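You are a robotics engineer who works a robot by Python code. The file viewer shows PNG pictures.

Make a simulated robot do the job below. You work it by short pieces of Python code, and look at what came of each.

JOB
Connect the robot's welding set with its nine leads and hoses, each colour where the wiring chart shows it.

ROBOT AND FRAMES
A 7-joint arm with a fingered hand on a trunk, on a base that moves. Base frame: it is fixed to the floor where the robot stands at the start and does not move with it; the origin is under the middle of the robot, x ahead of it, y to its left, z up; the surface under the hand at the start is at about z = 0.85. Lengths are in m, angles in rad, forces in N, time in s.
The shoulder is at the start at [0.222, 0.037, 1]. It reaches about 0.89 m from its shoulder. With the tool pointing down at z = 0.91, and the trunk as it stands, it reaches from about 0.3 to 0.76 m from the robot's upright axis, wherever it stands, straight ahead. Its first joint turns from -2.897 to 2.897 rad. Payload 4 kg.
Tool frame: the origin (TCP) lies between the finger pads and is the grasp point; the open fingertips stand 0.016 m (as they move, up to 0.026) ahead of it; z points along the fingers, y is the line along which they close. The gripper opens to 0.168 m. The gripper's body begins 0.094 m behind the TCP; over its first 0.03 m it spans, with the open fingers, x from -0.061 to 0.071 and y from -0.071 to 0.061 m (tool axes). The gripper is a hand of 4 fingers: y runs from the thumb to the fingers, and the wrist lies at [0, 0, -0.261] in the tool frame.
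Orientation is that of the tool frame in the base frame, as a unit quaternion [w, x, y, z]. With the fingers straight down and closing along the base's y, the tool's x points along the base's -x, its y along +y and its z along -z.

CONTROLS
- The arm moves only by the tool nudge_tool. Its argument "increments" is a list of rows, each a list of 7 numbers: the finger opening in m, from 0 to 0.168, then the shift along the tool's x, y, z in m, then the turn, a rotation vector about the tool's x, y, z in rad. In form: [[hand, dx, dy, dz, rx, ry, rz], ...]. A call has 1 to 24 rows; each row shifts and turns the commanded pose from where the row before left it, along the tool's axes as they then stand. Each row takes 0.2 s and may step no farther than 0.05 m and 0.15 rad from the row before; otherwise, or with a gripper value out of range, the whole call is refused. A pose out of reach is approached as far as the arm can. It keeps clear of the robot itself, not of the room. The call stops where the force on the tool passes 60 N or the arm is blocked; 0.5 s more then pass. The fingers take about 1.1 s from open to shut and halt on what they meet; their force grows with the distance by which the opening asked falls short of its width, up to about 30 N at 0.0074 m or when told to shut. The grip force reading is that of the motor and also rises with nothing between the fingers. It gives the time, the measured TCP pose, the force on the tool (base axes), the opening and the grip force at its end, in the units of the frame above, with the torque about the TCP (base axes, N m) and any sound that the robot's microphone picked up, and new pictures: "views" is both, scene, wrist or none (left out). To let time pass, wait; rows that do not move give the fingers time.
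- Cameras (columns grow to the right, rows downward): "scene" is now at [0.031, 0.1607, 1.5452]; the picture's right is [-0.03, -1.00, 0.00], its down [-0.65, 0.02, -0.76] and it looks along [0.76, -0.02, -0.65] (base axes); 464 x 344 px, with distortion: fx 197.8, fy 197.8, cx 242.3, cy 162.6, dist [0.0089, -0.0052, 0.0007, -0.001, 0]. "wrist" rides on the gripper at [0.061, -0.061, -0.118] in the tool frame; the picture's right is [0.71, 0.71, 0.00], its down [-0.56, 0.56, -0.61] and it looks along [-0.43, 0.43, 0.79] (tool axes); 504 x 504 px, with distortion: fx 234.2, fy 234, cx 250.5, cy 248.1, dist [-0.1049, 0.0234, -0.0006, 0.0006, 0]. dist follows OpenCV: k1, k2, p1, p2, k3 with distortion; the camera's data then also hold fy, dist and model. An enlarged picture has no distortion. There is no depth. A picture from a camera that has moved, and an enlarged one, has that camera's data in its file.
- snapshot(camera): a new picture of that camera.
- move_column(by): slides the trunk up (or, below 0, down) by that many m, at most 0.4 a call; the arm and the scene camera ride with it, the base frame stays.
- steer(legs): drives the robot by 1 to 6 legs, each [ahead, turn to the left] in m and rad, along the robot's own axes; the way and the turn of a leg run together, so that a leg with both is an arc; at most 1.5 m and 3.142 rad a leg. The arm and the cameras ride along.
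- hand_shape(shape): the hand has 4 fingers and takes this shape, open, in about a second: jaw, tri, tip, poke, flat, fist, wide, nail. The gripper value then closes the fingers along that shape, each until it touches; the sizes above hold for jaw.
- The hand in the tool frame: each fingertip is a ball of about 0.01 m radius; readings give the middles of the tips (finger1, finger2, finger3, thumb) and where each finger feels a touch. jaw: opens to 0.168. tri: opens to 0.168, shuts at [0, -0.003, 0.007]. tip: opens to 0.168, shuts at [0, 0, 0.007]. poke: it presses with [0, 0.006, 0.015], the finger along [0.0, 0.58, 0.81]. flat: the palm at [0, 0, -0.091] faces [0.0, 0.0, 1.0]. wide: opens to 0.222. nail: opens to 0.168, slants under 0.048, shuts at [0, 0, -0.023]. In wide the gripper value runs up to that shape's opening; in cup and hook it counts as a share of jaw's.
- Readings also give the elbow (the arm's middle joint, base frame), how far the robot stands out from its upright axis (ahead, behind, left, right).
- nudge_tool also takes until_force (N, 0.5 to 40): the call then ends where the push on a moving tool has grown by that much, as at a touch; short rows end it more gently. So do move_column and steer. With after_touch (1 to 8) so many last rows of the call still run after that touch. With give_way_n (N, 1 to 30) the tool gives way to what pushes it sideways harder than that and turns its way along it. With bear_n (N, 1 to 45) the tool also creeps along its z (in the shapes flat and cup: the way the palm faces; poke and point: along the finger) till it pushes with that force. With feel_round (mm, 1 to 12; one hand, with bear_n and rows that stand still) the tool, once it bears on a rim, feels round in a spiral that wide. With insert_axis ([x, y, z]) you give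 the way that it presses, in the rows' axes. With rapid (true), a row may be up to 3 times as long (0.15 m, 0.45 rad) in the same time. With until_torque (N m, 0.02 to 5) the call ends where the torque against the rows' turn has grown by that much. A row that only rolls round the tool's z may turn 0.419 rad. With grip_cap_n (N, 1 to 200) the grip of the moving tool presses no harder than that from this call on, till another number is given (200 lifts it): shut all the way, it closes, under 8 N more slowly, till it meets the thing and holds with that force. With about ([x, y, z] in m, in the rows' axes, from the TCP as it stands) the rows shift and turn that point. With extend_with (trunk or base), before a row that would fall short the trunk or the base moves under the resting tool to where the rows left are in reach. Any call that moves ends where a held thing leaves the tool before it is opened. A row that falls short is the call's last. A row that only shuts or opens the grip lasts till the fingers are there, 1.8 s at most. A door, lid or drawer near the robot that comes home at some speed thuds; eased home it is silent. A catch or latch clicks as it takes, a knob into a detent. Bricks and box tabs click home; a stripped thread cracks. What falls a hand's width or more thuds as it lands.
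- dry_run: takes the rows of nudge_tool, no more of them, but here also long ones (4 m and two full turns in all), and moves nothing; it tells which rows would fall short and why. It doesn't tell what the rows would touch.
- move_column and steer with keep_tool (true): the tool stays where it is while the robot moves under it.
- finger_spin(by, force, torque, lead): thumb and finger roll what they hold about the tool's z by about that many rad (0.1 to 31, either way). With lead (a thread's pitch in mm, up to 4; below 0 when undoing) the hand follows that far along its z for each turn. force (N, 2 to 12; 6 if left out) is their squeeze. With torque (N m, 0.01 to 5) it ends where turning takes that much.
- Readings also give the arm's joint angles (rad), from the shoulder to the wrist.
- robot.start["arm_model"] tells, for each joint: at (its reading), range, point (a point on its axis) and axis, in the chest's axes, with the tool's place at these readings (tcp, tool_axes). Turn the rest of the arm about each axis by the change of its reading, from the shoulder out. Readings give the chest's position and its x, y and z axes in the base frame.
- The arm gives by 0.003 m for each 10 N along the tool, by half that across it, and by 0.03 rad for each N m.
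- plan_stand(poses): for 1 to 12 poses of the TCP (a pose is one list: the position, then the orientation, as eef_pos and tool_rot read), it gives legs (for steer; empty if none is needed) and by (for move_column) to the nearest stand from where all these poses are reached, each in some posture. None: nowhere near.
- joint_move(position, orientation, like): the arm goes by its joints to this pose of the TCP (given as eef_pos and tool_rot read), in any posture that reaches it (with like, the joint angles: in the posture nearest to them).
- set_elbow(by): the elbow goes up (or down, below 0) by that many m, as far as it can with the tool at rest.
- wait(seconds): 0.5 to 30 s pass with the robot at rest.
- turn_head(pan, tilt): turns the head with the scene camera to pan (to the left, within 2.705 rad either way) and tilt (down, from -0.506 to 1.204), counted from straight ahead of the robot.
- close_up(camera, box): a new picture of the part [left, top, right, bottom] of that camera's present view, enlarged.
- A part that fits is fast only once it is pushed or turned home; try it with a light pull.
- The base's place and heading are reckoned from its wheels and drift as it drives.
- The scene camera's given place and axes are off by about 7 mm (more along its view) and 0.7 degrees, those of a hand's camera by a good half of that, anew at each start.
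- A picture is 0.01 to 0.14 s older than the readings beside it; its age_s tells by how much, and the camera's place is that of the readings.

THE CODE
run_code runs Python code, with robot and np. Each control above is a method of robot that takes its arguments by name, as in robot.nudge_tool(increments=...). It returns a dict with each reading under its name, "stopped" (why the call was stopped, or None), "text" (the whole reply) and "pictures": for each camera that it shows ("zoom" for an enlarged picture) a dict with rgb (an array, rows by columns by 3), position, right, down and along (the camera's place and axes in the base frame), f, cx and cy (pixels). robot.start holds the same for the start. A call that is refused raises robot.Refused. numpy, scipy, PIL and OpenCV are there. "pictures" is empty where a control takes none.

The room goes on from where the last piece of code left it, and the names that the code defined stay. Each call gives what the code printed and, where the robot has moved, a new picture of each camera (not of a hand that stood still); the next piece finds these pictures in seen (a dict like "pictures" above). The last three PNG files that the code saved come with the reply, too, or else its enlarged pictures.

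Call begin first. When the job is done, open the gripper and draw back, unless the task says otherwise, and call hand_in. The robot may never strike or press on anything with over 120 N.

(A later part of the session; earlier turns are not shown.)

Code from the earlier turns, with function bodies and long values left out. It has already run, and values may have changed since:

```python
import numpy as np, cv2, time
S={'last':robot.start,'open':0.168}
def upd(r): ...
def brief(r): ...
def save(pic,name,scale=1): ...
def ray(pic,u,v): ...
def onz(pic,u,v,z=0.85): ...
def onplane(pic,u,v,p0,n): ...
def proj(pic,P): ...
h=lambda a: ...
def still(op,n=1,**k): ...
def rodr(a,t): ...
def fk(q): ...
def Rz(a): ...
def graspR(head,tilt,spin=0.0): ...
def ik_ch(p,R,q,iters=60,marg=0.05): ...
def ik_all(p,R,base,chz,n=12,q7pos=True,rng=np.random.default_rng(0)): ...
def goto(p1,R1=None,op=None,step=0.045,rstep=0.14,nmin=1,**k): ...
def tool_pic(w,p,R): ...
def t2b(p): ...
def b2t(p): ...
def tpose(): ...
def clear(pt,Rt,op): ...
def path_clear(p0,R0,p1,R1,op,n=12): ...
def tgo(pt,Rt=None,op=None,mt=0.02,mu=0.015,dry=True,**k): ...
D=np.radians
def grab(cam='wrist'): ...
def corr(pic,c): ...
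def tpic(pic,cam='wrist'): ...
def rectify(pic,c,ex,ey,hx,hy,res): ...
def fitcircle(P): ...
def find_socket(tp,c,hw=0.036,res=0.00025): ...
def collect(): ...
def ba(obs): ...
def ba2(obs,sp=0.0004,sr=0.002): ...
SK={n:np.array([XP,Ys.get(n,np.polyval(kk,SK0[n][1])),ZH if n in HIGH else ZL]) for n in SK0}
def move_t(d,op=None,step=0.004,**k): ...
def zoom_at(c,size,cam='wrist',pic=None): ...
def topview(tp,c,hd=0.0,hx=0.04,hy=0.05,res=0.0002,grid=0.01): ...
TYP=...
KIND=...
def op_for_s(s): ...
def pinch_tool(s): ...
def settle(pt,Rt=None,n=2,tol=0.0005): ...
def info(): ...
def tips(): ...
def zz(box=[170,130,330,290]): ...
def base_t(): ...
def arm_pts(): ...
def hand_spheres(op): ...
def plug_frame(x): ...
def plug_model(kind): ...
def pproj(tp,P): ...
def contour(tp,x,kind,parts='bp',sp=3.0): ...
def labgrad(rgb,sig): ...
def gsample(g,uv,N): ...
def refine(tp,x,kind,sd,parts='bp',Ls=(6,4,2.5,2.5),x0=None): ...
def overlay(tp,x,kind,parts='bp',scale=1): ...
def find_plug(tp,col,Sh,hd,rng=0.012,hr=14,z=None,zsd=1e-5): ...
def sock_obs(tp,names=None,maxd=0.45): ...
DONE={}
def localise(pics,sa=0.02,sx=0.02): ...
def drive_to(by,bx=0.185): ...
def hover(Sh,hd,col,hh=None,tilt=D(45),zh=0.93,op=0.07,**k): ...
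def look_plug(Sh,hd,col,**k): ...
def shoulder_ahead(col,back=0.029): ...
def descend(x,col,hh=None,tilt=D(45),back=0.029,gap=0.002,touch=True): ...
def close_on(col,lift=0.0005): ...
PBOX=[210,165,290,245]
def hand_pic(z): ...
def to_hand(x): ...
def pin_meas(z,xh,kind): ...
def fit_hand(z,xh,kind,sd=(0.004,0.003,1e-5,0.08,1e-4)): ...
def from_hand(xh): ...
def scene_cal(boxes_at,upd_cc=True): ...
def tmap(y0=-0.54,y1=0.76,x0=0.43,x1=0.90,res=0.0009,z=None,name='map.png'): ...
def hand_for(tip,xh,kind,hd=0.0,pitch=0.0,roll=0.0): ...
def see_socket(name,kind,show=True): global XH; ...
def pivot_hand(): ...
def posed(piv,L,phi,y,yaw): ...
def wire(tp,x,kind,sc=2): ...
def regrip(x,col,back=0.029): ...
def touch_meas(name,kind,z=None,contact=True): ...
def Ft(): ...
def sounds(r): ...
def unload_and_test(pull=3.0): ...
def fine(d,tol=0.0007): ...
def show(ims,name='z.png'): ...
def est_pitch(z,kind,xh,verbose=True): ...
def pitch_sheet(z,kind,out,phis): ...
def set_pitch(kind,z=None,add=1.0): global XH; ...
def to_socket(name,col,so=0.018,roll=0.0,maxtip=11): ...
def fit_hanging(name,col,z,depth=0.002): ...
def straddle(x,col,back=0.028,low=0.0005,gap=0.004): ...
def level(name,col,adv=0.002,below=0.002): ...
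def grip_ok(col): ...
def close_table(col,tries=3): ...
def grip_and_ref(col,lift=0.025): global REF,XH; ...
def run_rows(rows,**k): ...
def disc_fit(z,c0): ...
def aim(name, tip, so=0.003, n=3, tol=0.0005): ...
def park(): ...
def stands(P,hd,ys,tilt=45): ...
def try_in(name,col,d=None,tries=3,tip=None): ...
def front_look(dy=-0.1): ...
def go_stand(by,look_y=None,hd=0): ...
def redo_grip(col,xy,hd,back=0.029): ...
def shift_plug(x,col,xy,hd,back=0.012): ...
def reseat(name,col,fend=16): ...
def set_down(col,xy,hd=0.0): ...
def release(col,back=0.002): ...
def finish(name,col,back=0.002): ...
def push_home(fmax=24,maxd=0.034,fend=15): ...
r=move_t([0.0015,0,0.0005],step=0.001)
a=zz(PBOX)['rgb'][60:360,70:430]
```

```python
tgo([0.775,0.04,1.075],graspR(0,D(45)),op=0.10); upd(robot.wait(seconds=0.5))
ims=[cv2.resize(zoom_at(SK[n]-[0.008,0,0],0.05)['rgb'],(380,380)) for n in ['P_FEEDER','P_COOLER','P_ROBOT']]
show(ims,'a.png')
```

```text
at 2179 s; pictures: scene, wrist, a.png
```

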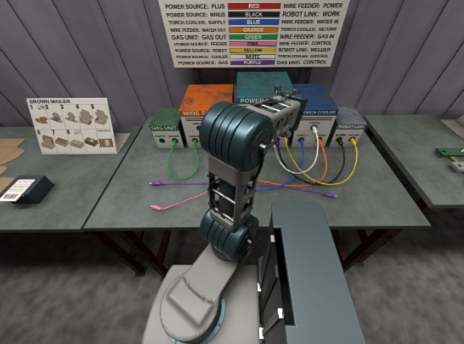

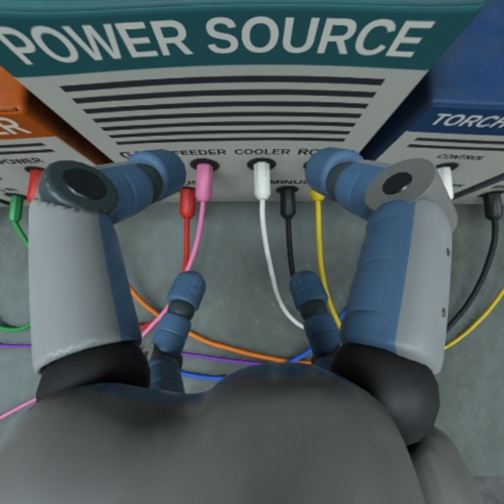

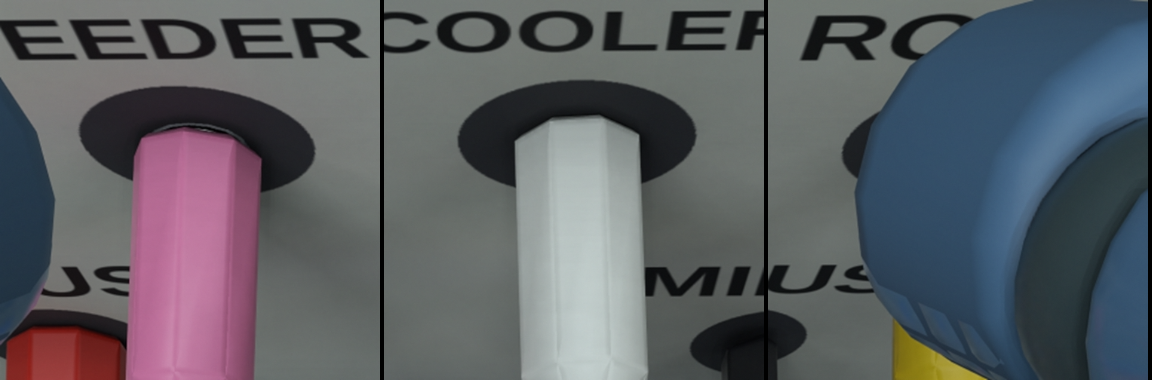

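```python
tgo([0.74,0.088,1.08],graspR(0,D(45)),op=0.07); upd(robot.wait(seconds=0.5)); localise([grab()])
show(reseat('P_FEEDER','pink'),'a.png'); info()
```

```text
localise [['W_CTRL', 'P_GAS']] dA deg 0.03 dxy [-0.0004 -0.0003] cost 0.6 base [0.1802 0.2248 1.5683]
pink shoulder [0.8752 0.0896 0.9807] head [-1.3 -0. ] fit 0.4
F [-1.  -0.8  0.9] None
tips uvz [[19.0, 18.7, 5.8], [-18.2, 18.4, 5.7], [-18.2, -18.5, 5.9], [18.8, -18.5, 5.7]]
op 0.0304 gf 4.9 F [-2.0, -0.8, 0.8]
tips uvz [[12.3, 12.4, 2.7], [-14.7, 14.4, 4.3], [-14.2, -14.4, 5.1], [14.2, -13.9, 5.2]]
touch uvz [None, [-16.1, 8.9, 8.6], [-14.7, -7.4, 8.4], None]
0.3:4 1.8:6 2.1:9 3.2:13 3.2:15 1.7:18
unloaded [-0.8 -1.3  0. ] pull [ 0.5 -0.3  0.9] moved [-1.6  0.7 -0.1] []
released [ 1.8 -0.6  2.6] [0.8 0.6 0. ] []
tcp [0.7993 0.0907 1.0488] F [0.7645 0.6447 0.    ] op 0.0605 gf 0.1 q [2.005, 0.056, 0.038, 2.053, -0.356, 0.307, 2.103]
at 2217 s; pictures: scene, wrist, a.png
```

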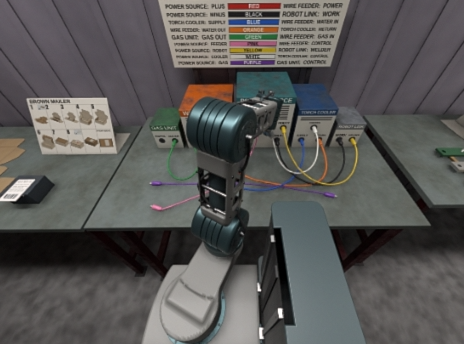

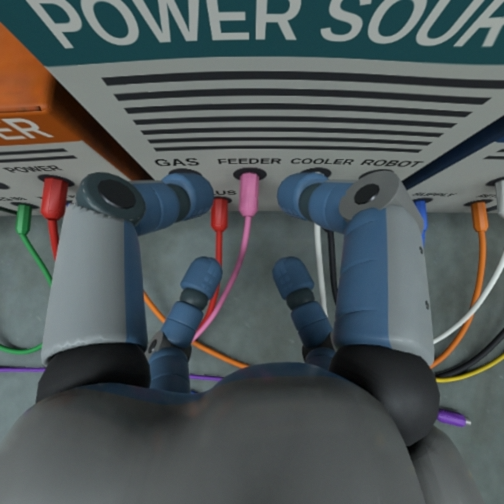

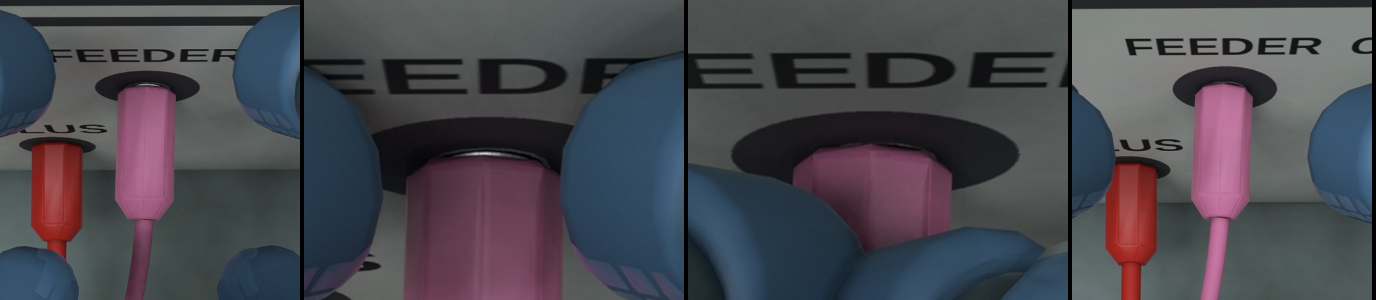

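```python
tgo([0.72,0.10,1.10],graspR(0,D(45)),op=0.07)
tmap(-0.3,0.76,res=0.001); info()
```

```text
tcp [0.7193 0.1013 1.0989] F [-0.165   1.0643 -0.1   ] op 0.0703 gf 0.1 q [2.098, 0.054, -0.307, 2.215, -0.454, 0.49, 2.143]
at 2218 s; pictures: scene, wrist, map.png
```

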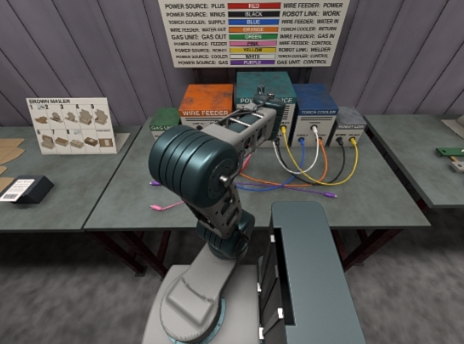

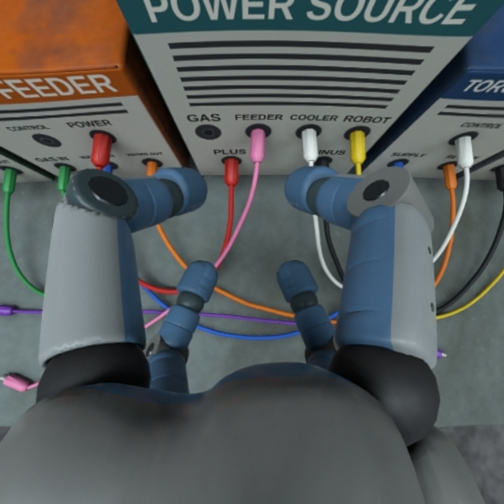

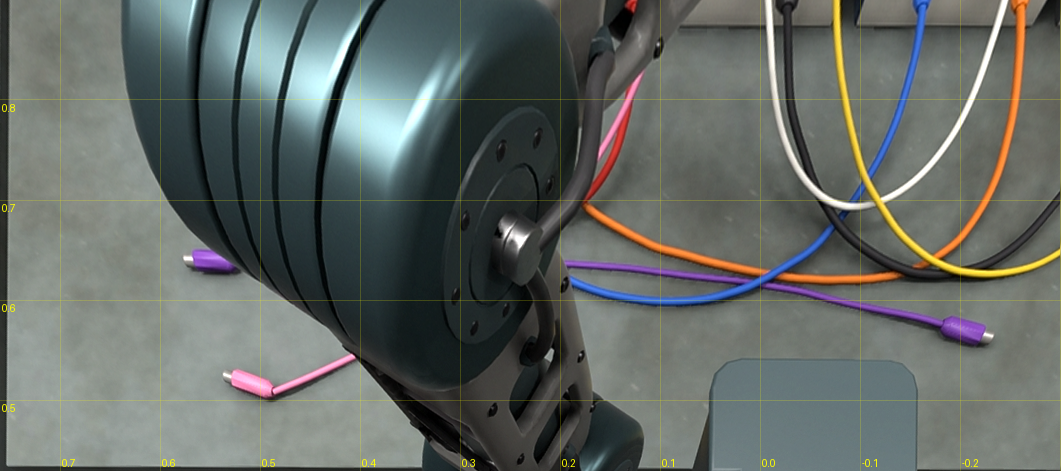

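```python
stands([0.51,0.50,0.875],72,[0.0,0.07,0.14,0.22])
go_stand(0.07,look_y=0.25,hd=0)
```

```text
by 0.0 4 (0.59, array([ 2.12, -1.77,  0.61,  1.92, -0.03, -0.17,  2.32]))
 by 0.07 7 (0.37, array([ 2.15, -1.7 ,  0.46,  2.2 , -0.1 , -0.3 ,  2.23]))
 by 0.14 8 (0.27, array([-0.08,  1.99,  0.49,  2.3 , -0.82,  0.27,  1.03]))
 by 0.22 7 (0.13, array([ 2.57, -1.68,  0.36,  2.43, -0.42, -0.32,  1.79]))
base [0.1851 0.0713 1.5953] None
localise [['W_CTRL', 'P_GAS']] dA deg 0.18 dxy [-0.0009  0.0046] cost 0.6 base [0.1854 0.0691 1.5931]
at 2222 s; pictures: scene, wrist
```

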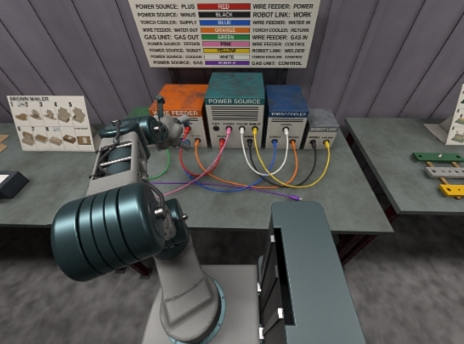

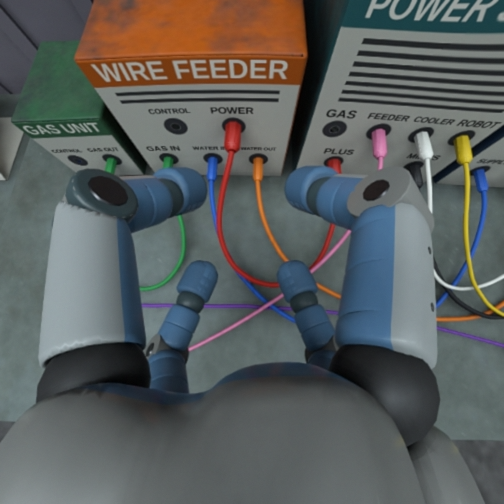

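```python
tgo([0.56,0.45,1.05],graspR(D(50),D(45)),op=0.07,step=0.03,rstep=0.1)
x=hover((0.522,0.527),D(72),'pink',zh=0.93,rng=0.016); info()
```

```text
pink shoulder [0.5191 0.5196 0.8578] head [71.3 -0. ] fit 0.81
tcp [0.5162 0.5054 0.9292] F [-0.3543 -0.636   0.2   ] op 0.0703 gf 0.1 q [0.187, 1.468, 0.218, 2.442, -0.77, 0.169, 1.3]
at 2227 s; pictures: scene, wrist, z.png
```

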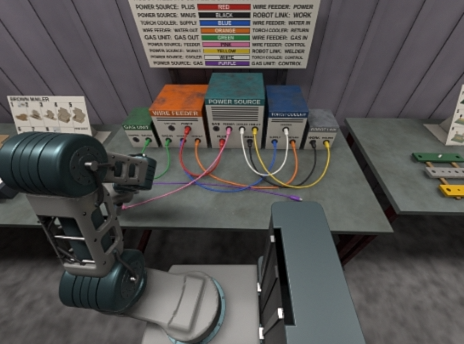

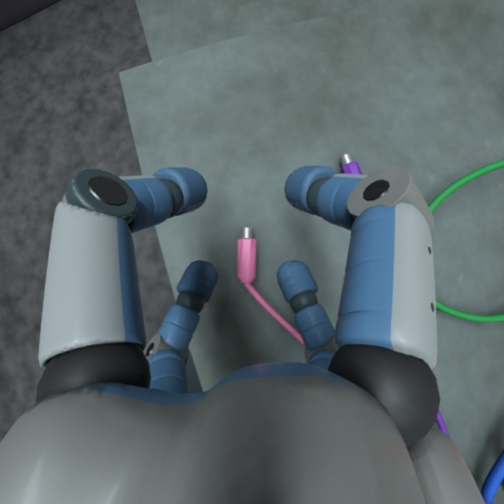

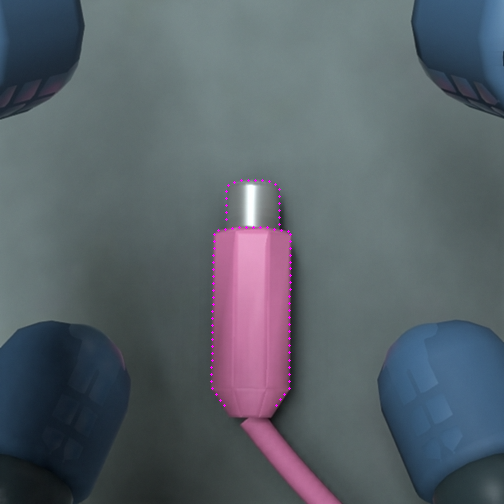

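```python
descend(x,'pink',back=0.029); im0=grip_and_ref('pink'); show([im0],'a.png'); info()
```

```text
refit 0.81 lat 1.8 fw 1.0
pinch height 0.0111
tips uvz [[18.2, 18.0, 5.6], [-17.2, 18.3, 6.3], [-17.8, -18.1, 5.8], [19.4, -19.0, 7.2]]
touch uvz [None, [-23.1, 14.4, 16.8], [-22.8, -13.6, 18.1], None]
grip try 0 g1 14.2 dz -3.2 op 0.0303 gf 30.5 F [ 0.1 -0.1 -0. ] ok True
tips uvz [[1.9, 2.2, -4.1], [-14.3, 14.8, 4.2], [-13.9, -14.5, 4.6], [8.8, -8.3, -0.7]]
touch uvz [None, [-14.1, 8.8, 4.1], [-14.6, -8.3, 4.6], None]
in hand [ 0.0236  0.0002 -0.0172 -0.0169 -0.    ] 0.57 pivot [-0.0072 -0.0001 -0.0125]
tcp [0.5124 0.4991 0.9002] F [-0.607   0.0394 -0.3   ] op 0.0303 gf 30.0 q [0.154, 1.532, 0.215, 2.463, -0.773, 0.162, 1.278]
at 2252 s; pictures: scene, wrist, a.png
```

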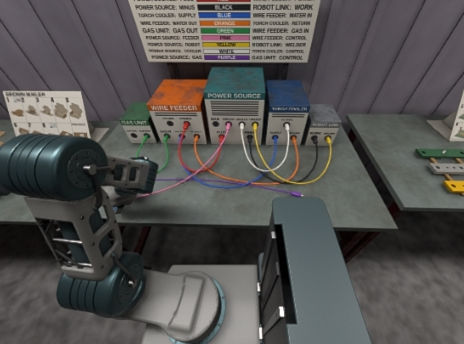

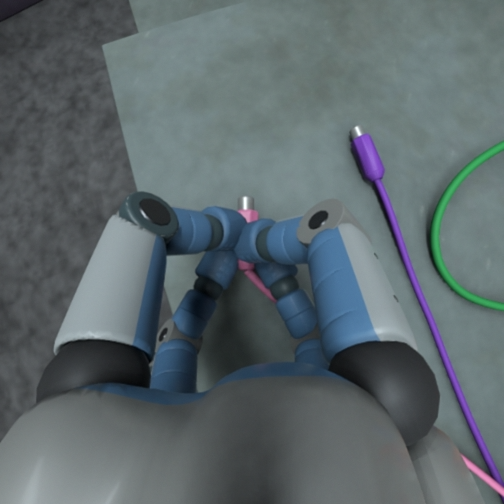

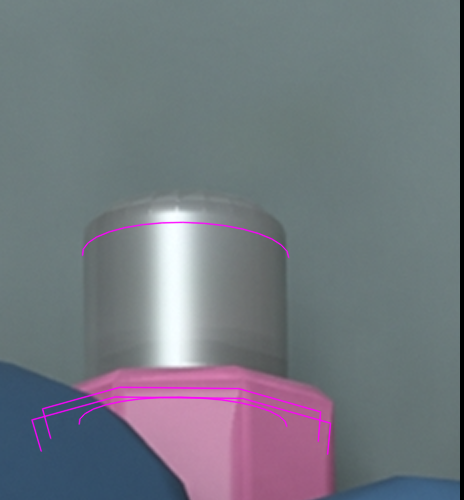

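```python
tgo([0.56,0.49,0.99],graspR(D(65),D(45)),step=0.012,rstep=0.05); info()
tgo([0.64,0.47,1.09],graspR(D(35),D(45)),step=0.012,rstep=0.06); info()
a=grab()['rgb']
tgo([0.73,0.41,1.09],graspR(D(5),D(45)),step=0.012,rstep=0.06); info()
upd(robot.wait(seconds=0.5)); localise([grab()])
tgo([0.76,0.368,1.02],graspR(D(0),D(45)),step=0.012,rstep=0.05); info()
show([a],'a.png')
```

```text
tcp [0.559  0.4886 0.9897] F [ 0.5552  0.1782 -0.6   ] op 0.0303 gf 30.6 q [0.211, 1.477, 0.023, 2.283, -0.796, 0.374, 1.611]
tcp [0.6385 0.4688 1.0903] F [-0.1885 -0.3667 -0.9   ] op 0.0303 gf 29.5 q [0.145, 1.3, -0.08, 1.995, -0.36, 0.466, 2.192]
tcp [0.7336 0.4097 1.0903] F [-0.5718 -0.6878  0.3   ] op 0.0303 gf 30.4 q [0.15, 1.115, 0.162, 1.737, 0.195, 0.466, 2.443]
localise [['G_CTRL', 'W_CTRL', 'P_GAS']] dA deg -0.08 dxy [-0.0013 -0.0025] cost 4.6 base [0.1872 0.0707 1.5944]
tcp [0.7607 0.366  1.0179] F [-0.2334 -0.5617 -0.2   ] op 0.0303 gf 30.2 q [0.19, 1.173, 0.281, 1.833, 0.173, 0.255, 2.48]
at 2268 s; pictures: scene, wrist, a.png
```

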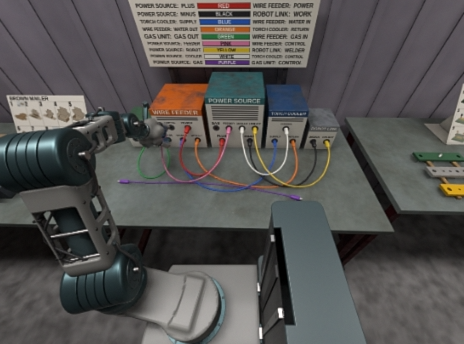

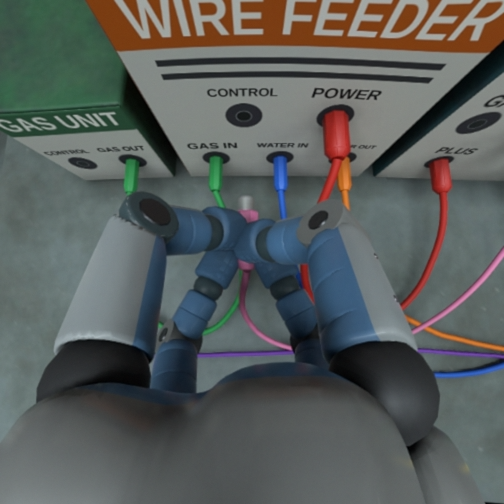

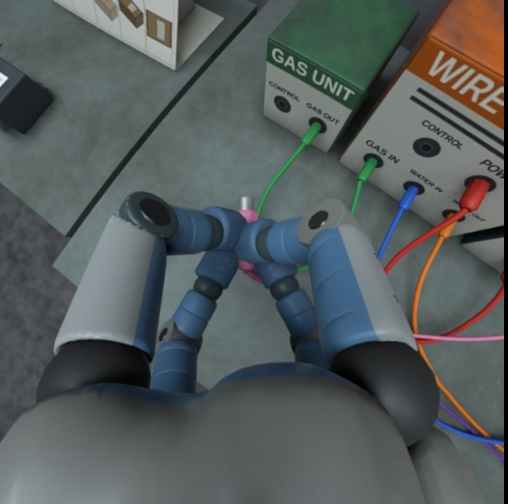

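```python
d,im1=to_socket('W_CTRL','pink')
ims=try_in('W_CTRL','pink',d); print(S['in']); show([im1]+ims,'a.png')
```

```text
pitch 0.0 score 4.9 XH [ 0.0251  0.     -0.018   0.0023 -0.    ]
fit 0.81 XH [ 0.0251 -0.     -0.018   0.0152 -0.    ] | ring r 0.01607 sock-map [0.4365 0.1898 0.    ] sock-tip mm [17.9592  1.419   0.9815] yaw,pitch [ 0.7 -0.4]
   aim 1.0 [ 0.3 -0.3 -3.7]
   aim 1.0 [ 3.7 -0.5 -0.1]
   aim 1.0 [ 3.7 -0.4 -0. ]
disc 1.0 sock-map [1.3 1.7 1.2] pinfit 0.69 | hole-tip (model) [-2.2 -0.1  3.1] (if touching) [-0.   0.  -3.2] tip z in hand if touching -11.7 model -18.0
  try 0 stopped False pin shortened 5.2 F [-0.8  0.4  1.1]
ENTERED?
True
at 2290 s; pictures: scene, wrist, a.png
```

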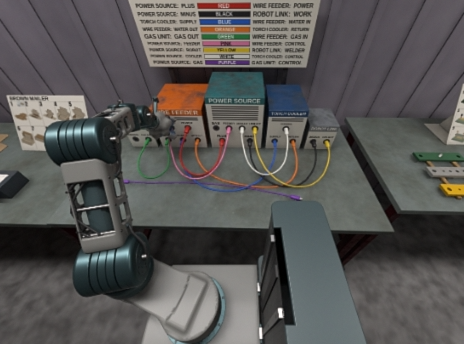

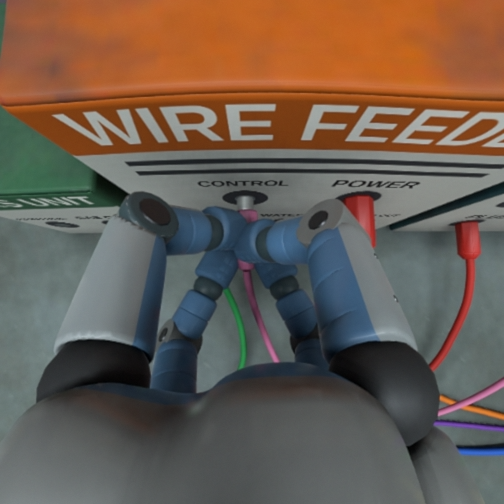

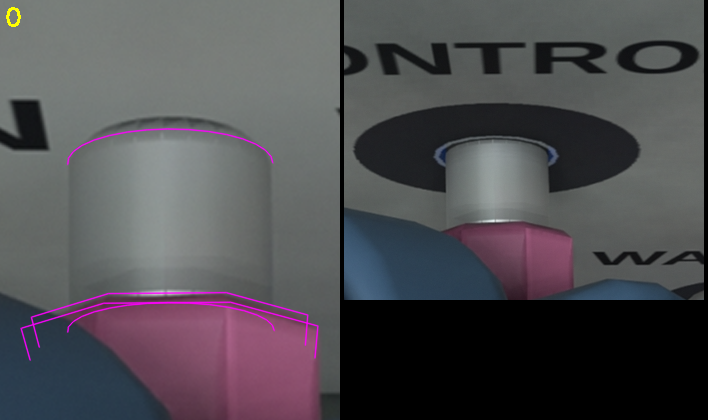

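```python
ok=push_home(maxd=0.028)
show([zz(PBOX)['rgb'][60:360,70:430]],'a.png')
```

```text
push 0.4:3 1.6:5 2.5:4 3.6:7 5.2:10 6.2:9 8.8:10*SNAP 9.1:11 10.2:17 F [-17.1   0.5   1.2] snap True
at 2301 s; pictures: scene, wrist, a.png
```

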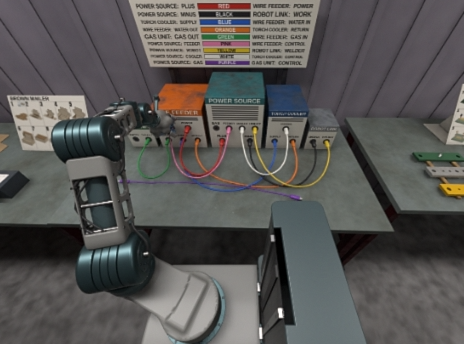

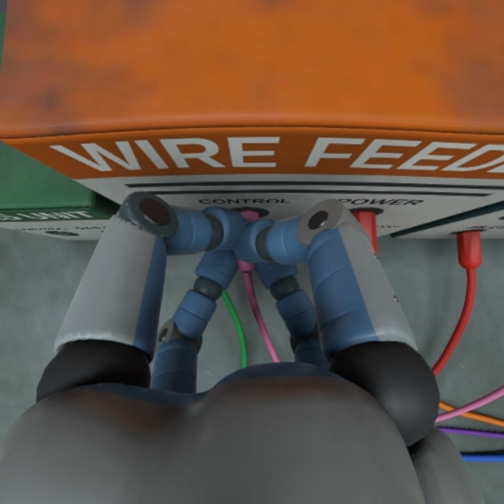

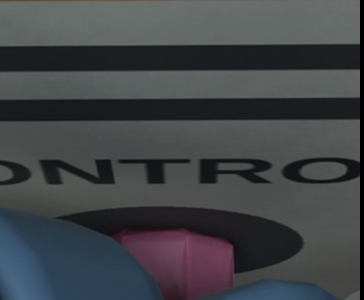

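```python
def finish2(name,col,back=0.001,fp=9):
    z=unload_and_test()
    log=[]
    for i in range(8):
        move_t([0.0012,0,0]); f=Ft(); log.append(round(-f[0],1))
        if f[0]<-fp: break
    for i in range(6):
        f=Ft()
        if f[0]>-4: break
        move_t([-0.0009,0,0])
    print('repush',log,'left',Ft())
    z2=zz(PBOX); release(col,back); DONE[name]=col
    return [z['rgb'][100:400,60:440],z2['rgb'][100:400,60:440],cv2.resize(zoom_at(SK[name]-[0.02,0,0],0.09)['rgb'],(300,300))]
show(finish2('W_CTRL','pink',back=0.002),'a.png'); info()
```

```text
unloaded [-0.7  2.9  0.4] pull [ 0.1  1.6 -0.2] moved [-0.1 -0.5  1.2] []
repush [np.float64(1.9), np.float64(5.2), np.float64(7.1), np.float64(8.8), np.float64(11.6)] left [-2.5  1.9  0.5]
released [1.7 2.4 1.4] [-0.1  0.5 -0.4] []
tcp [0.8049 0.3686 1.0491] F [-0.0815  0.5323 -0.4   ] op 0.0588 gf 0.1 q [0.305, 1.063, 0.344, 1.634, 0.173, 0.387, 2.457]
at 2319 s; pictures: scene, wrist, a.png
```

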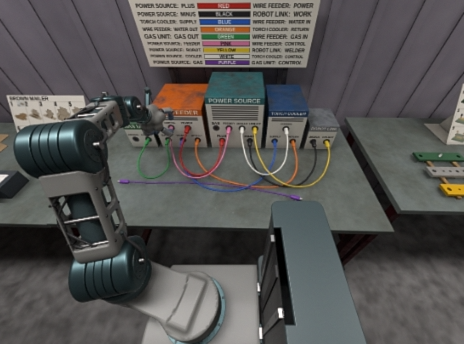

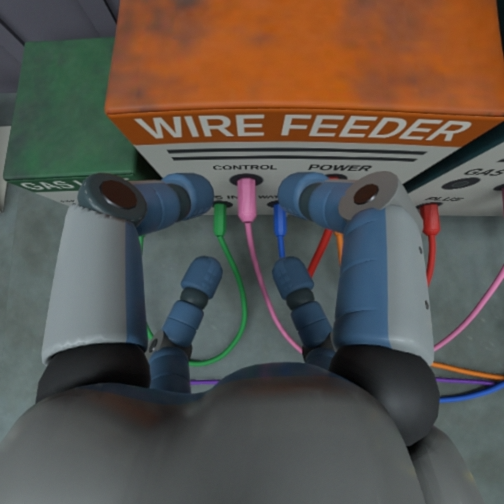

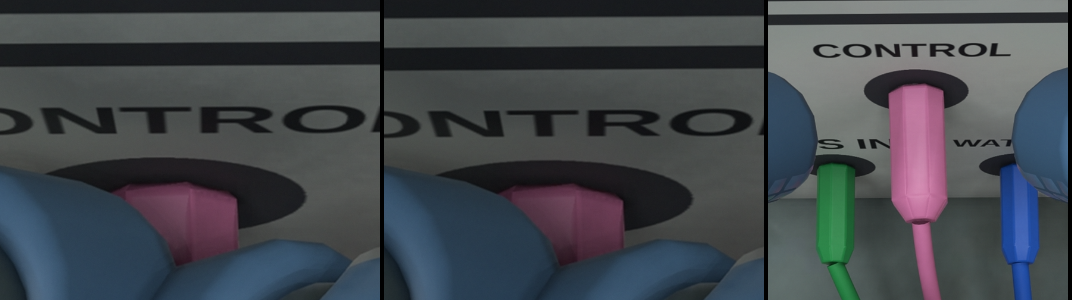

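```python
tgo([0.70,0.42,1.10],graspR(D(10),D(45)),op=0.07)
tgo([0.60,0.50,1.08],graspR(D(60),D(45)),op=0.07)
tmap(-0.35,0.76,res=0.001); info()
```

```text
tcp [0.6001 0.4994 1.0817] F [0.392  1.2435 0.1   ] op 0.0683 gf 0.0 q [0.319, 1.286, -0.063, 2.063, -0.791, 0.522, 1.927]
at 2322 s; pictures: scene, wrist, map.png
```

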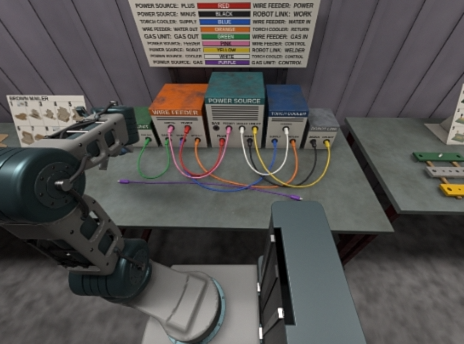

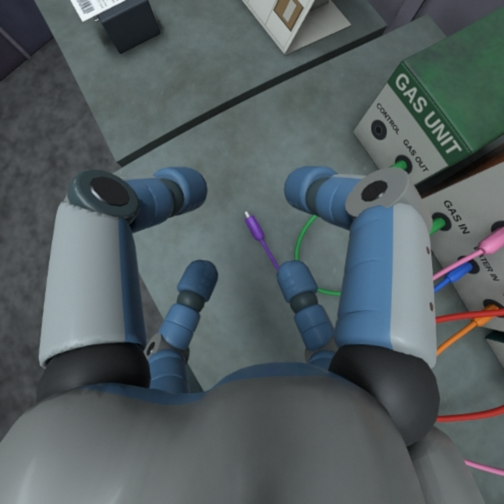

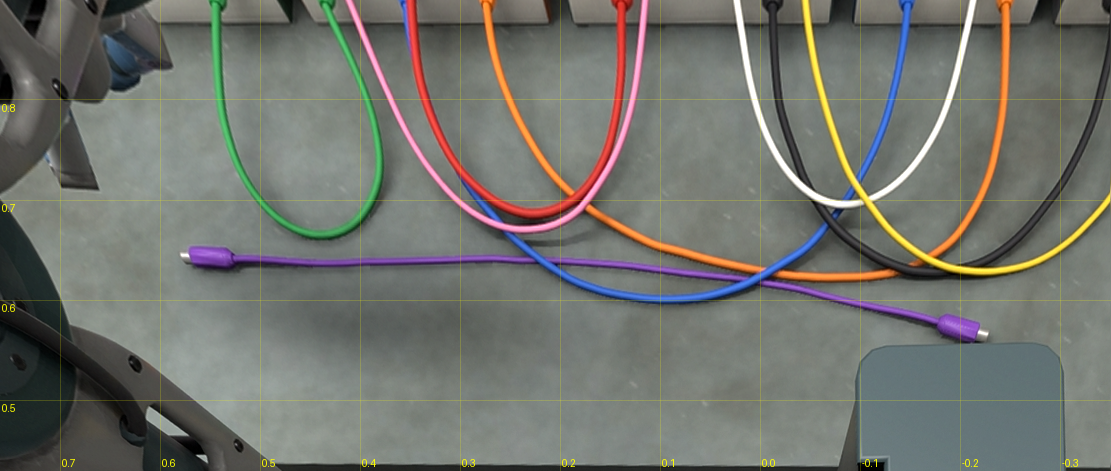

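```python
stands([0.642,0.54,0.875],89,[0.07,0.15,0.22,0.3])
stands([0.85,0.57,0.925],0,[0.07,0.15,0.22,0.3])
```

```text
by 0.07 3 (0.78, array([ 1.8 , -0.85,  0.7 ,  1.78, -0.61,  0.09,  1.66]))
 by 0.15 6 (0.72, array([ 2.06, -1.  ,  0.68,  1.84, -0.66,  0.12,  1.57]))
 by 0.22 6 (0.56, array([ 2.1 , -0.85,  0.61,  2.  , -0.74,  0.15,  1.39]))
 by 0.3 7 (0.5, array([ 0.78,  1.31,  0.68,  1.92, -0.96,  0.71,  0.88]))
 by 0.07 7 (0.44, array([0.2 , 0.75, 1.11, 0.78, 0.49, 0.51, 2.57]))
 by 0.15 4 (0.45, array([0.08, 1.05, 0.96, 1.05, 0.33, 0.37, 2.55]))
 by 0.22 6 (0.48, array([0.13, 1.14, 0.82, 1.31, 0.22, 0.24, 2.52]))
 by 0.3 5 (0.59, array([0.05, 1.42, 0.81, 1.33, 0.08, 0.22, 2.41]))
at 2322 s; pictures: none, as the robot has not moved
```

```python
go_stand(0.25,look_y=0.42,hd=0)
tgo([0.64,0.50,1.05],graspR(D(60),D(45)),op=0.07,step=0.03,rstep=0.1)
x=hover((0.643,0.562),D(89),'purple',zh=0.93,rng=0.016); info(); print(KIND['purple'],TYP[KIND['purple']])
```

```text
base [0.1841 0.245  1.5894] None
localise [['G_CTRL', 'P_GAS']] dA deg -0.17 dxy [ 0.0004 -0.0001] cost 0.4 base [0.1842 0.2429 1.5903]
purple shoulder [0.6391 0.5589 0.8578] head [88.3 -0. ] fit 0.87
tcp [0.6418 0.5428 0.9314] F [ 0.2397  0.1502 -0.4   ] op 0.0683 gf 0.1 q [0.698, 1.286, 0.543, 1.909, -1.047, 0.705, 1.112]
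ctrl {'R': 0.0083, 'pr': 0.0059, 'pl': 0.011, 'cr': 0.0027}
at 2331 s; pictures: scene, wrist, z.png
```

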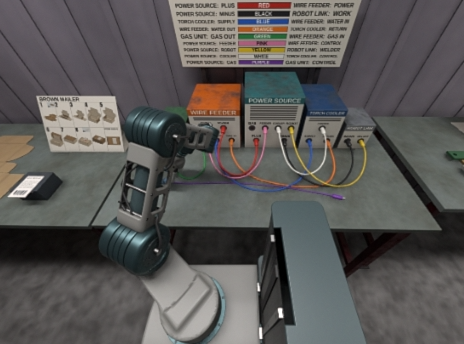

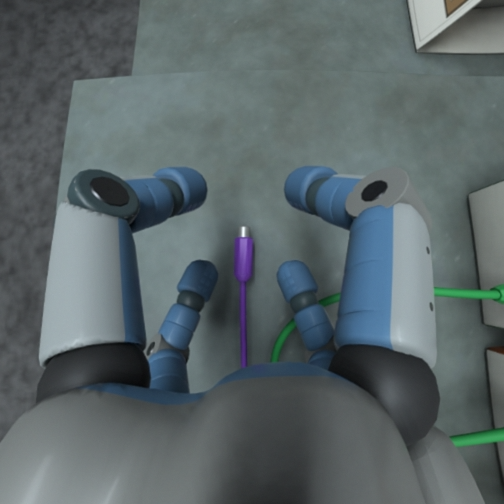

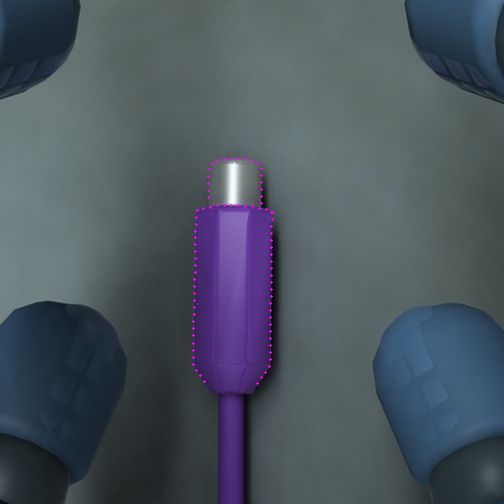

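```python
descend(x,'purple',back=0.029); im0=grip_and_ref('purple'); show([im0],'a.png'); info()
```

```text
refit 0.85 lat 0.7 fw -1.8
pinch height 0.012
tips uvz [[18.2, 18.2, 7.3], [-18.5, 18.2, 7.2], [-19.0, -19.4, 7.4], [18.9, -18.5, 6.6]]
touch uvz [None, [-23.3, 15.3, 18.1], None, None]
grip try 0 g1 0.0 dz -0.8 op 0.0199 gf 30.0 F [-0.1 -0.1  0. ] ok True
tips uvz [[3.3, 3.0, -0.3], [-14.4, 13.9, 7.2], [-13.4, -14.1, 6.8], [7.6, -8.3, 1.5]]
touch uvz [None, [-13.7, 9.3, 6.5], [-14.4, -8.2, 7.8], None]
in hand [ 0.025   0.0001 -0.0172  0.0004 -0.    ] 0.47 pivot [-0.0055  0.0002 -0.0149]
tcp [0.6405 0.5339 0.8998] F [0.7718 0.2332 0.6   ] op 0.0199 gf 30.1 q [0.696, 1.302, 0.607, 1.934, -0.981, 0.665, 1.018]
at 2350 s; pictures: scene, wrist, a.png
```

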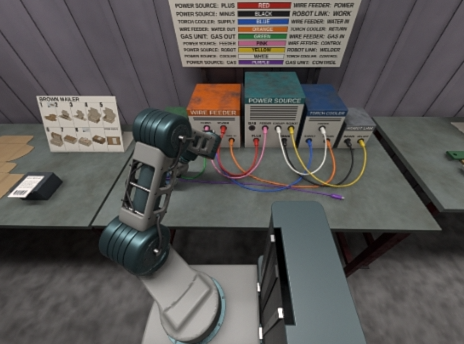

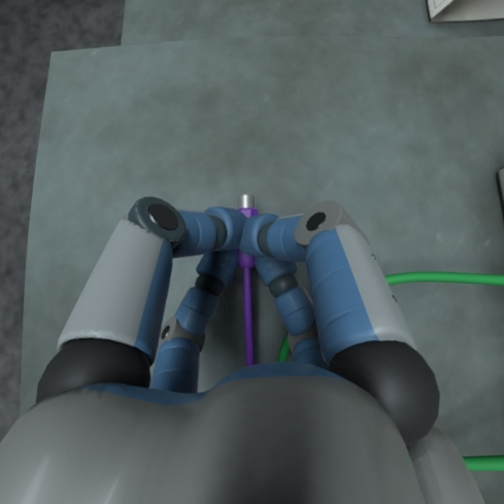

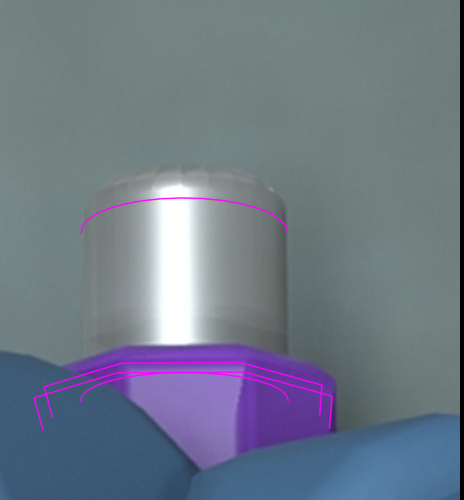

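```python
im=set_pitch('ctrl'); show([im,zz([190,170,310,300])['rgb']],'a.png'); tips()
```

```text
pitch -6.0 score 4.4 XH [ 0.0264  0.     -0.021   0.0023 -0.1047]
tips uvz [[3.3, 3.0, -0.3], [-14.4, 13.9, 7.2], [-13.4, -14.1, 6.8], [7.6, -8.3, 1.5]]
touch uvz [None, [-14.4, 8.4, 5.6], [-14.5, -8.8, 7.8], None]
at 2354 s; pictures: a.png
```

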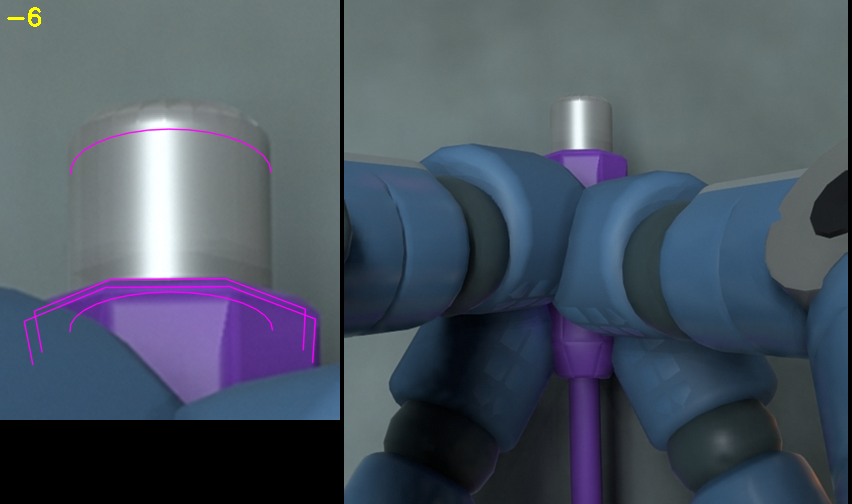

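```python
tgo([0.56,0.55,0.97],graspR(D(92),D(48)),step=0.012,rstep=0.05); info()
tgo([0.50,0.56,1.08],graspR(D(92),D(55)),step=0.012,rstep=0.05); info(); tips()
a=robot.close_up(camera='scene',box=[130,110,370,240])['pictures']['zoom']['rgb']
tgo([0.48,0.52,1.22],graspR(D(90),D(65)),step=0.012,rstep=0.05); info(); tips()
b=robot.close_up(camera='scene',box=[130,110,370,240])['pictures']['zoom']['rgb']
show([a,b],'a.png')
```

```text
tcp [0.5593 0.551  0.9705] F [-0.7862 -0.7429  0.1   ] op 0.0199 gf 29.6 q [0.634, 1.466, 0.311, 2.185, -1.122, 0.785, 1.031]
tcp [0.5003 0.5599 1.0799] F [ 0.083  -0.5321 -0.4   ] op 0.0197 gf 30.1 q [2.211, -0.99, -0.157, 2.325, -0.953, 0.332, 1.754]
tips uvz [[3.3, 3.0, -0.3], [-13.4, 12.9, 6.3], [-13.4, -14.1, 6.8], [7.6, -8.3, 1.5]]
touch uvz [None, [-13.5, 8.8, 5.6], [-14.7, -8.8, 7.7], None]
tcp [0.4803 0.5192 1.221 ] F [ 0.5927 -0.5465 -0.6   ] op 0.0197 gf 29.7 q [2.311, -0.798, -0.314, 2.089, -1.405, 0.41, 2.138]
tips uvz [[3.3, 3.0, -0.3], [-13.4, 12.9, 6.3], [-13.4, -14.1, 6.8], [7.6, -8.3, 1.5]]
touch uvz [None, [-14.6, 8.3, 5.8], [-14.4, -9.1, 7.2], None]
at 2370 s; pictures: scene, wrist, a.png
```

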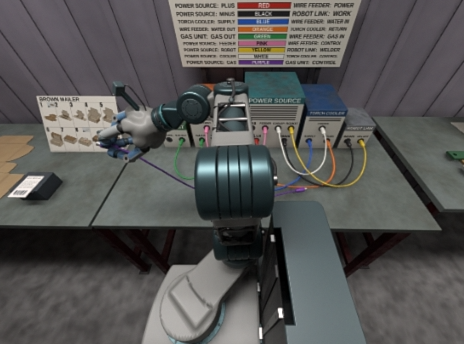

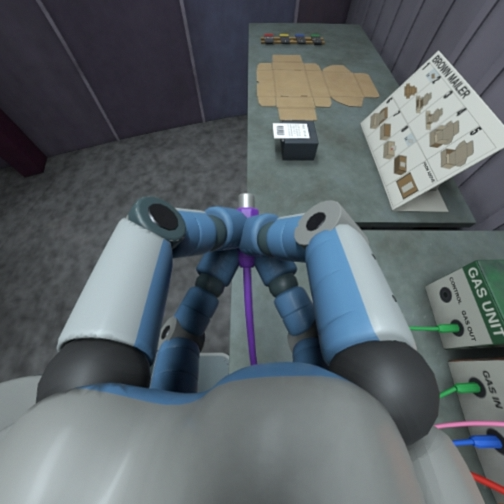

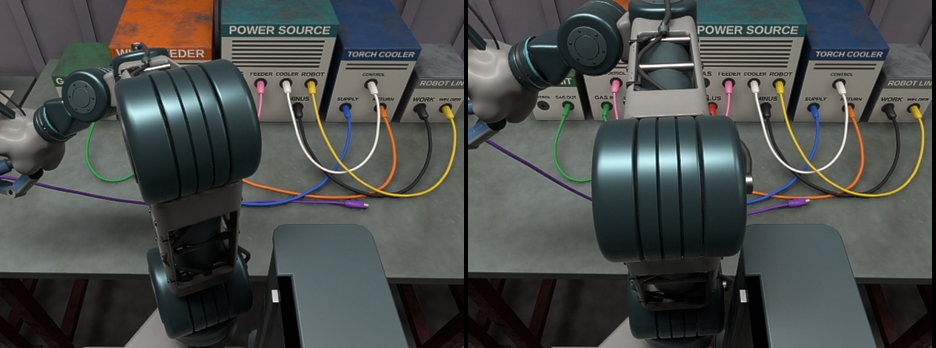

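```python
tgo([0.52,0.54,1.18],graspR(D(55),D(58)),step=0.012,rstep=0.05); info(); tips()
tmap(-0.35,0.76,res=0.001)
```

```text
tcp [0.5196 0.5389 1.1802] F [-0.5017 -0.3978 -1.1   ] op 0.0197 gf 30.2 q [1.649, -0.51, -1.005, 2.457, -0.546, 0.66, 2.433]
tips uvz [[3.3, 3.0, -0.3], [-13.4, 12.9, 6.3], [-13.4, -14.1, 6.8], [7.6, -8.3, 1.5]]
touch uvz [None, [-13.6, 8.1, 6.4], [-13.7, -8.2, 7.1], None]
at 2378 s; pictures: scene, wrist, map.png
```

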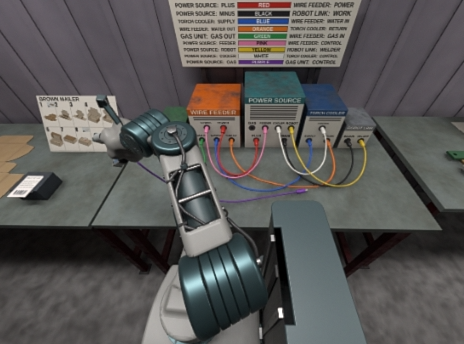

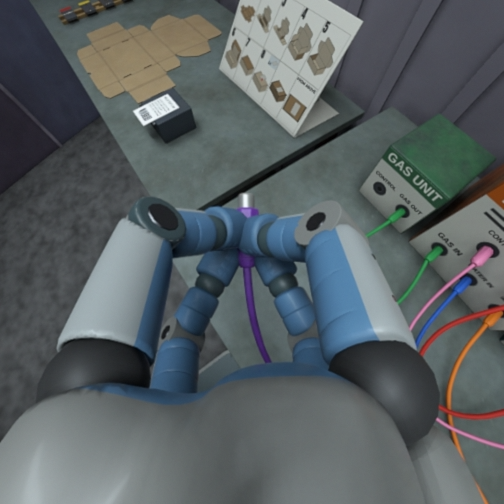

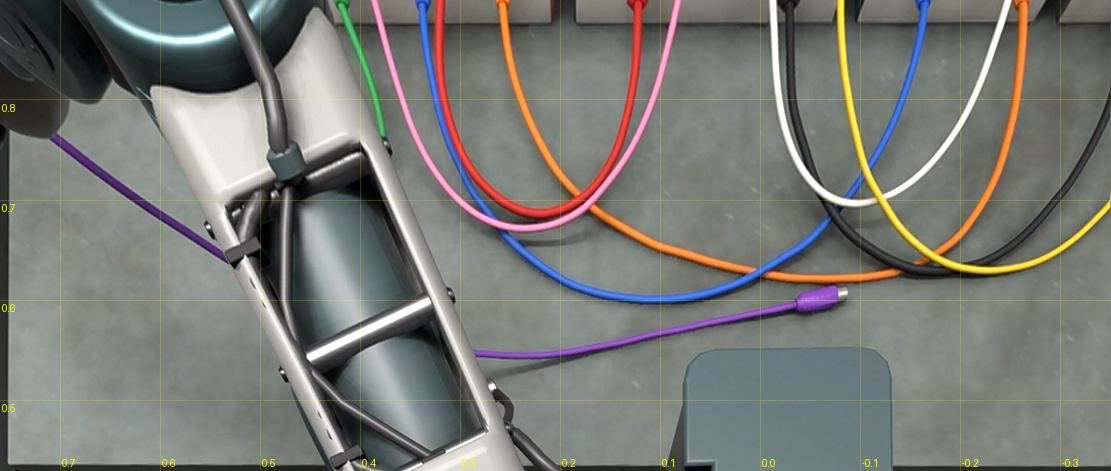

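```python
tgo([0.49,0.62,1.24],graspR(D(65),D(64)),step=0.012,rstep=0.05); info()
tgo([0.48,0.69,1.28],graspR(D(70),D(68)),step=0.01,rstep=0.05); info(); tips()
tmap(-0.35,0.76,res=0.001)
```

```text
tcp [0.4918 0.6207 1.2389] F [-0.1278  0.3371 -0.5   ] op 0.0197 gf 30.6 q [1.445, -0.51, -0.901, 2.299, -0.522, 0.604, 2.447]
tcp [0.4781 0.6895 1.2805] F [ 0.0751 -0.1198  0.    ] op 0.0197 gf 29.7 q [1.255, -0.471, -0.757, 2.145, -0.449, 0.555, 2.438]
tips uvz [[3.3, 3.0, -0.3], [-13.4, 12.9, 6.3], [-13.4, -14.1, 6.8], [7.6, -8.3, 1.5]]
touch uvz [None, [-14.8, 7.9, 6.3], [-14.6, -7.8, 7.2], None]
at 2388 s; pictures: scene, wrist, map.png
```

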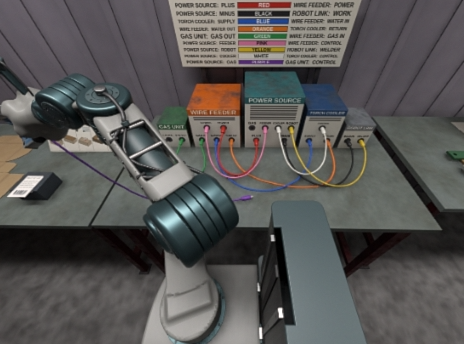

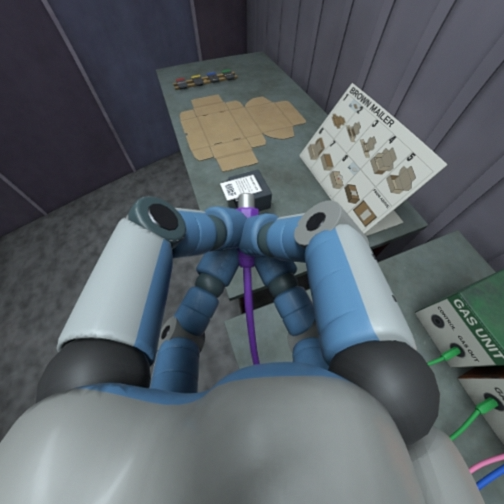

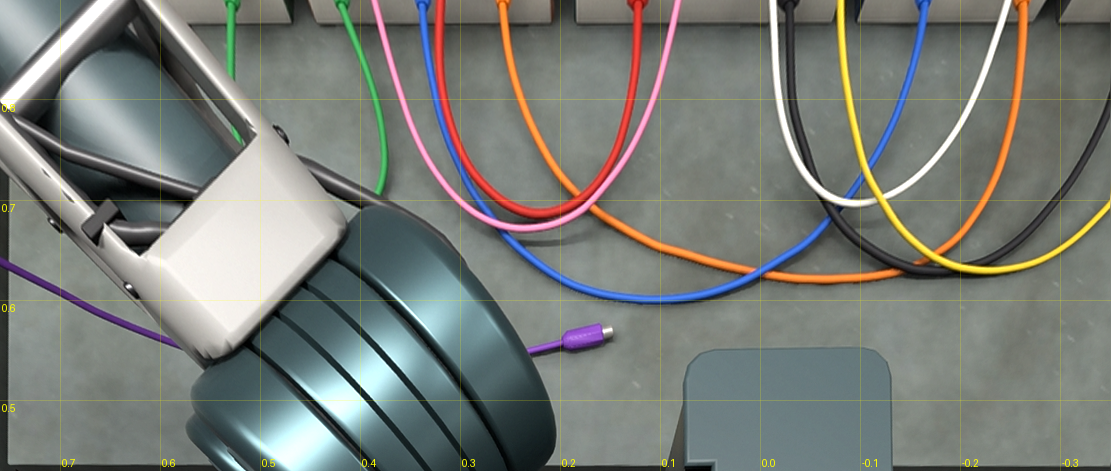

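```python
tgo([0.48,0.72,1.32],graspR(D(70),D(70)),step=0.01,rstep=0.05); info()
tgo([0.55,0.68,1.20],graspR(D(45),D(58)),step=0.012,rstep=0.05); info()
tgo([0.64,0.63,1.08],graspR(D(20),D(48)),step=0.012,rstep=0.05); info(); tips()
tgo([0.72,0.59,1.01],graspR(D(0),D(45)),step=0.012,rstep=0.05); info()
upd(robot.wait(seconds=0.5)); localise([grab()])
tmap(-0.35,0.76,res=0.001)
```

```text
tcp [0.4811 0.7185 1.319 ] F [ 0.8996 -0.1039  0.1   ] op 0.0197 gf 29.8 q [1.175, -0.449, -0.668, 1.995, -0.4, 0.576, 2.454]
tcp [0.5493 0.6821 1.2008] F [ 0.6743  0.2556 -0.7   ] op 0.0197 gf 30.1 q [0.799, -0.098, -0.724, 2.283, 0.103, 0.567, 2.36]
tcp [0.6411 0.6302 1.0782] F [-0.7558 -1.0577  0.    ] op 0.0197 gf 30.1 q [0.731, 0.061, -0.361, 2.358, 0.353, 0.337, 2.55]
tips uvz [[3.3, 3.0, -0.3], [-13.4, 12.9, 6.3], [-13.4, -14.1, 6.8], [7.6, -8.3, 1.5]]
touch uvz [None, [-14.4, 9.5, 6.3], [-14.1, -8.6, 7.5], None]
tcp [0.7181 0.5898 1.011 ] F [ 0.6231 -0.8613 -0.4   ] op 0.0197 gf 29.7 q [0.735, 0.148, 0.04, 2.201, 0.49, 0.218, 2.782]
localise [['G_CTRL']] dA deg -0.0 dxy [-0.0008 -0.0007] cost 0.0 base [0.185  0.2435 1.5903]
at 2406 s; pictures: scene, wrist, map.png
```

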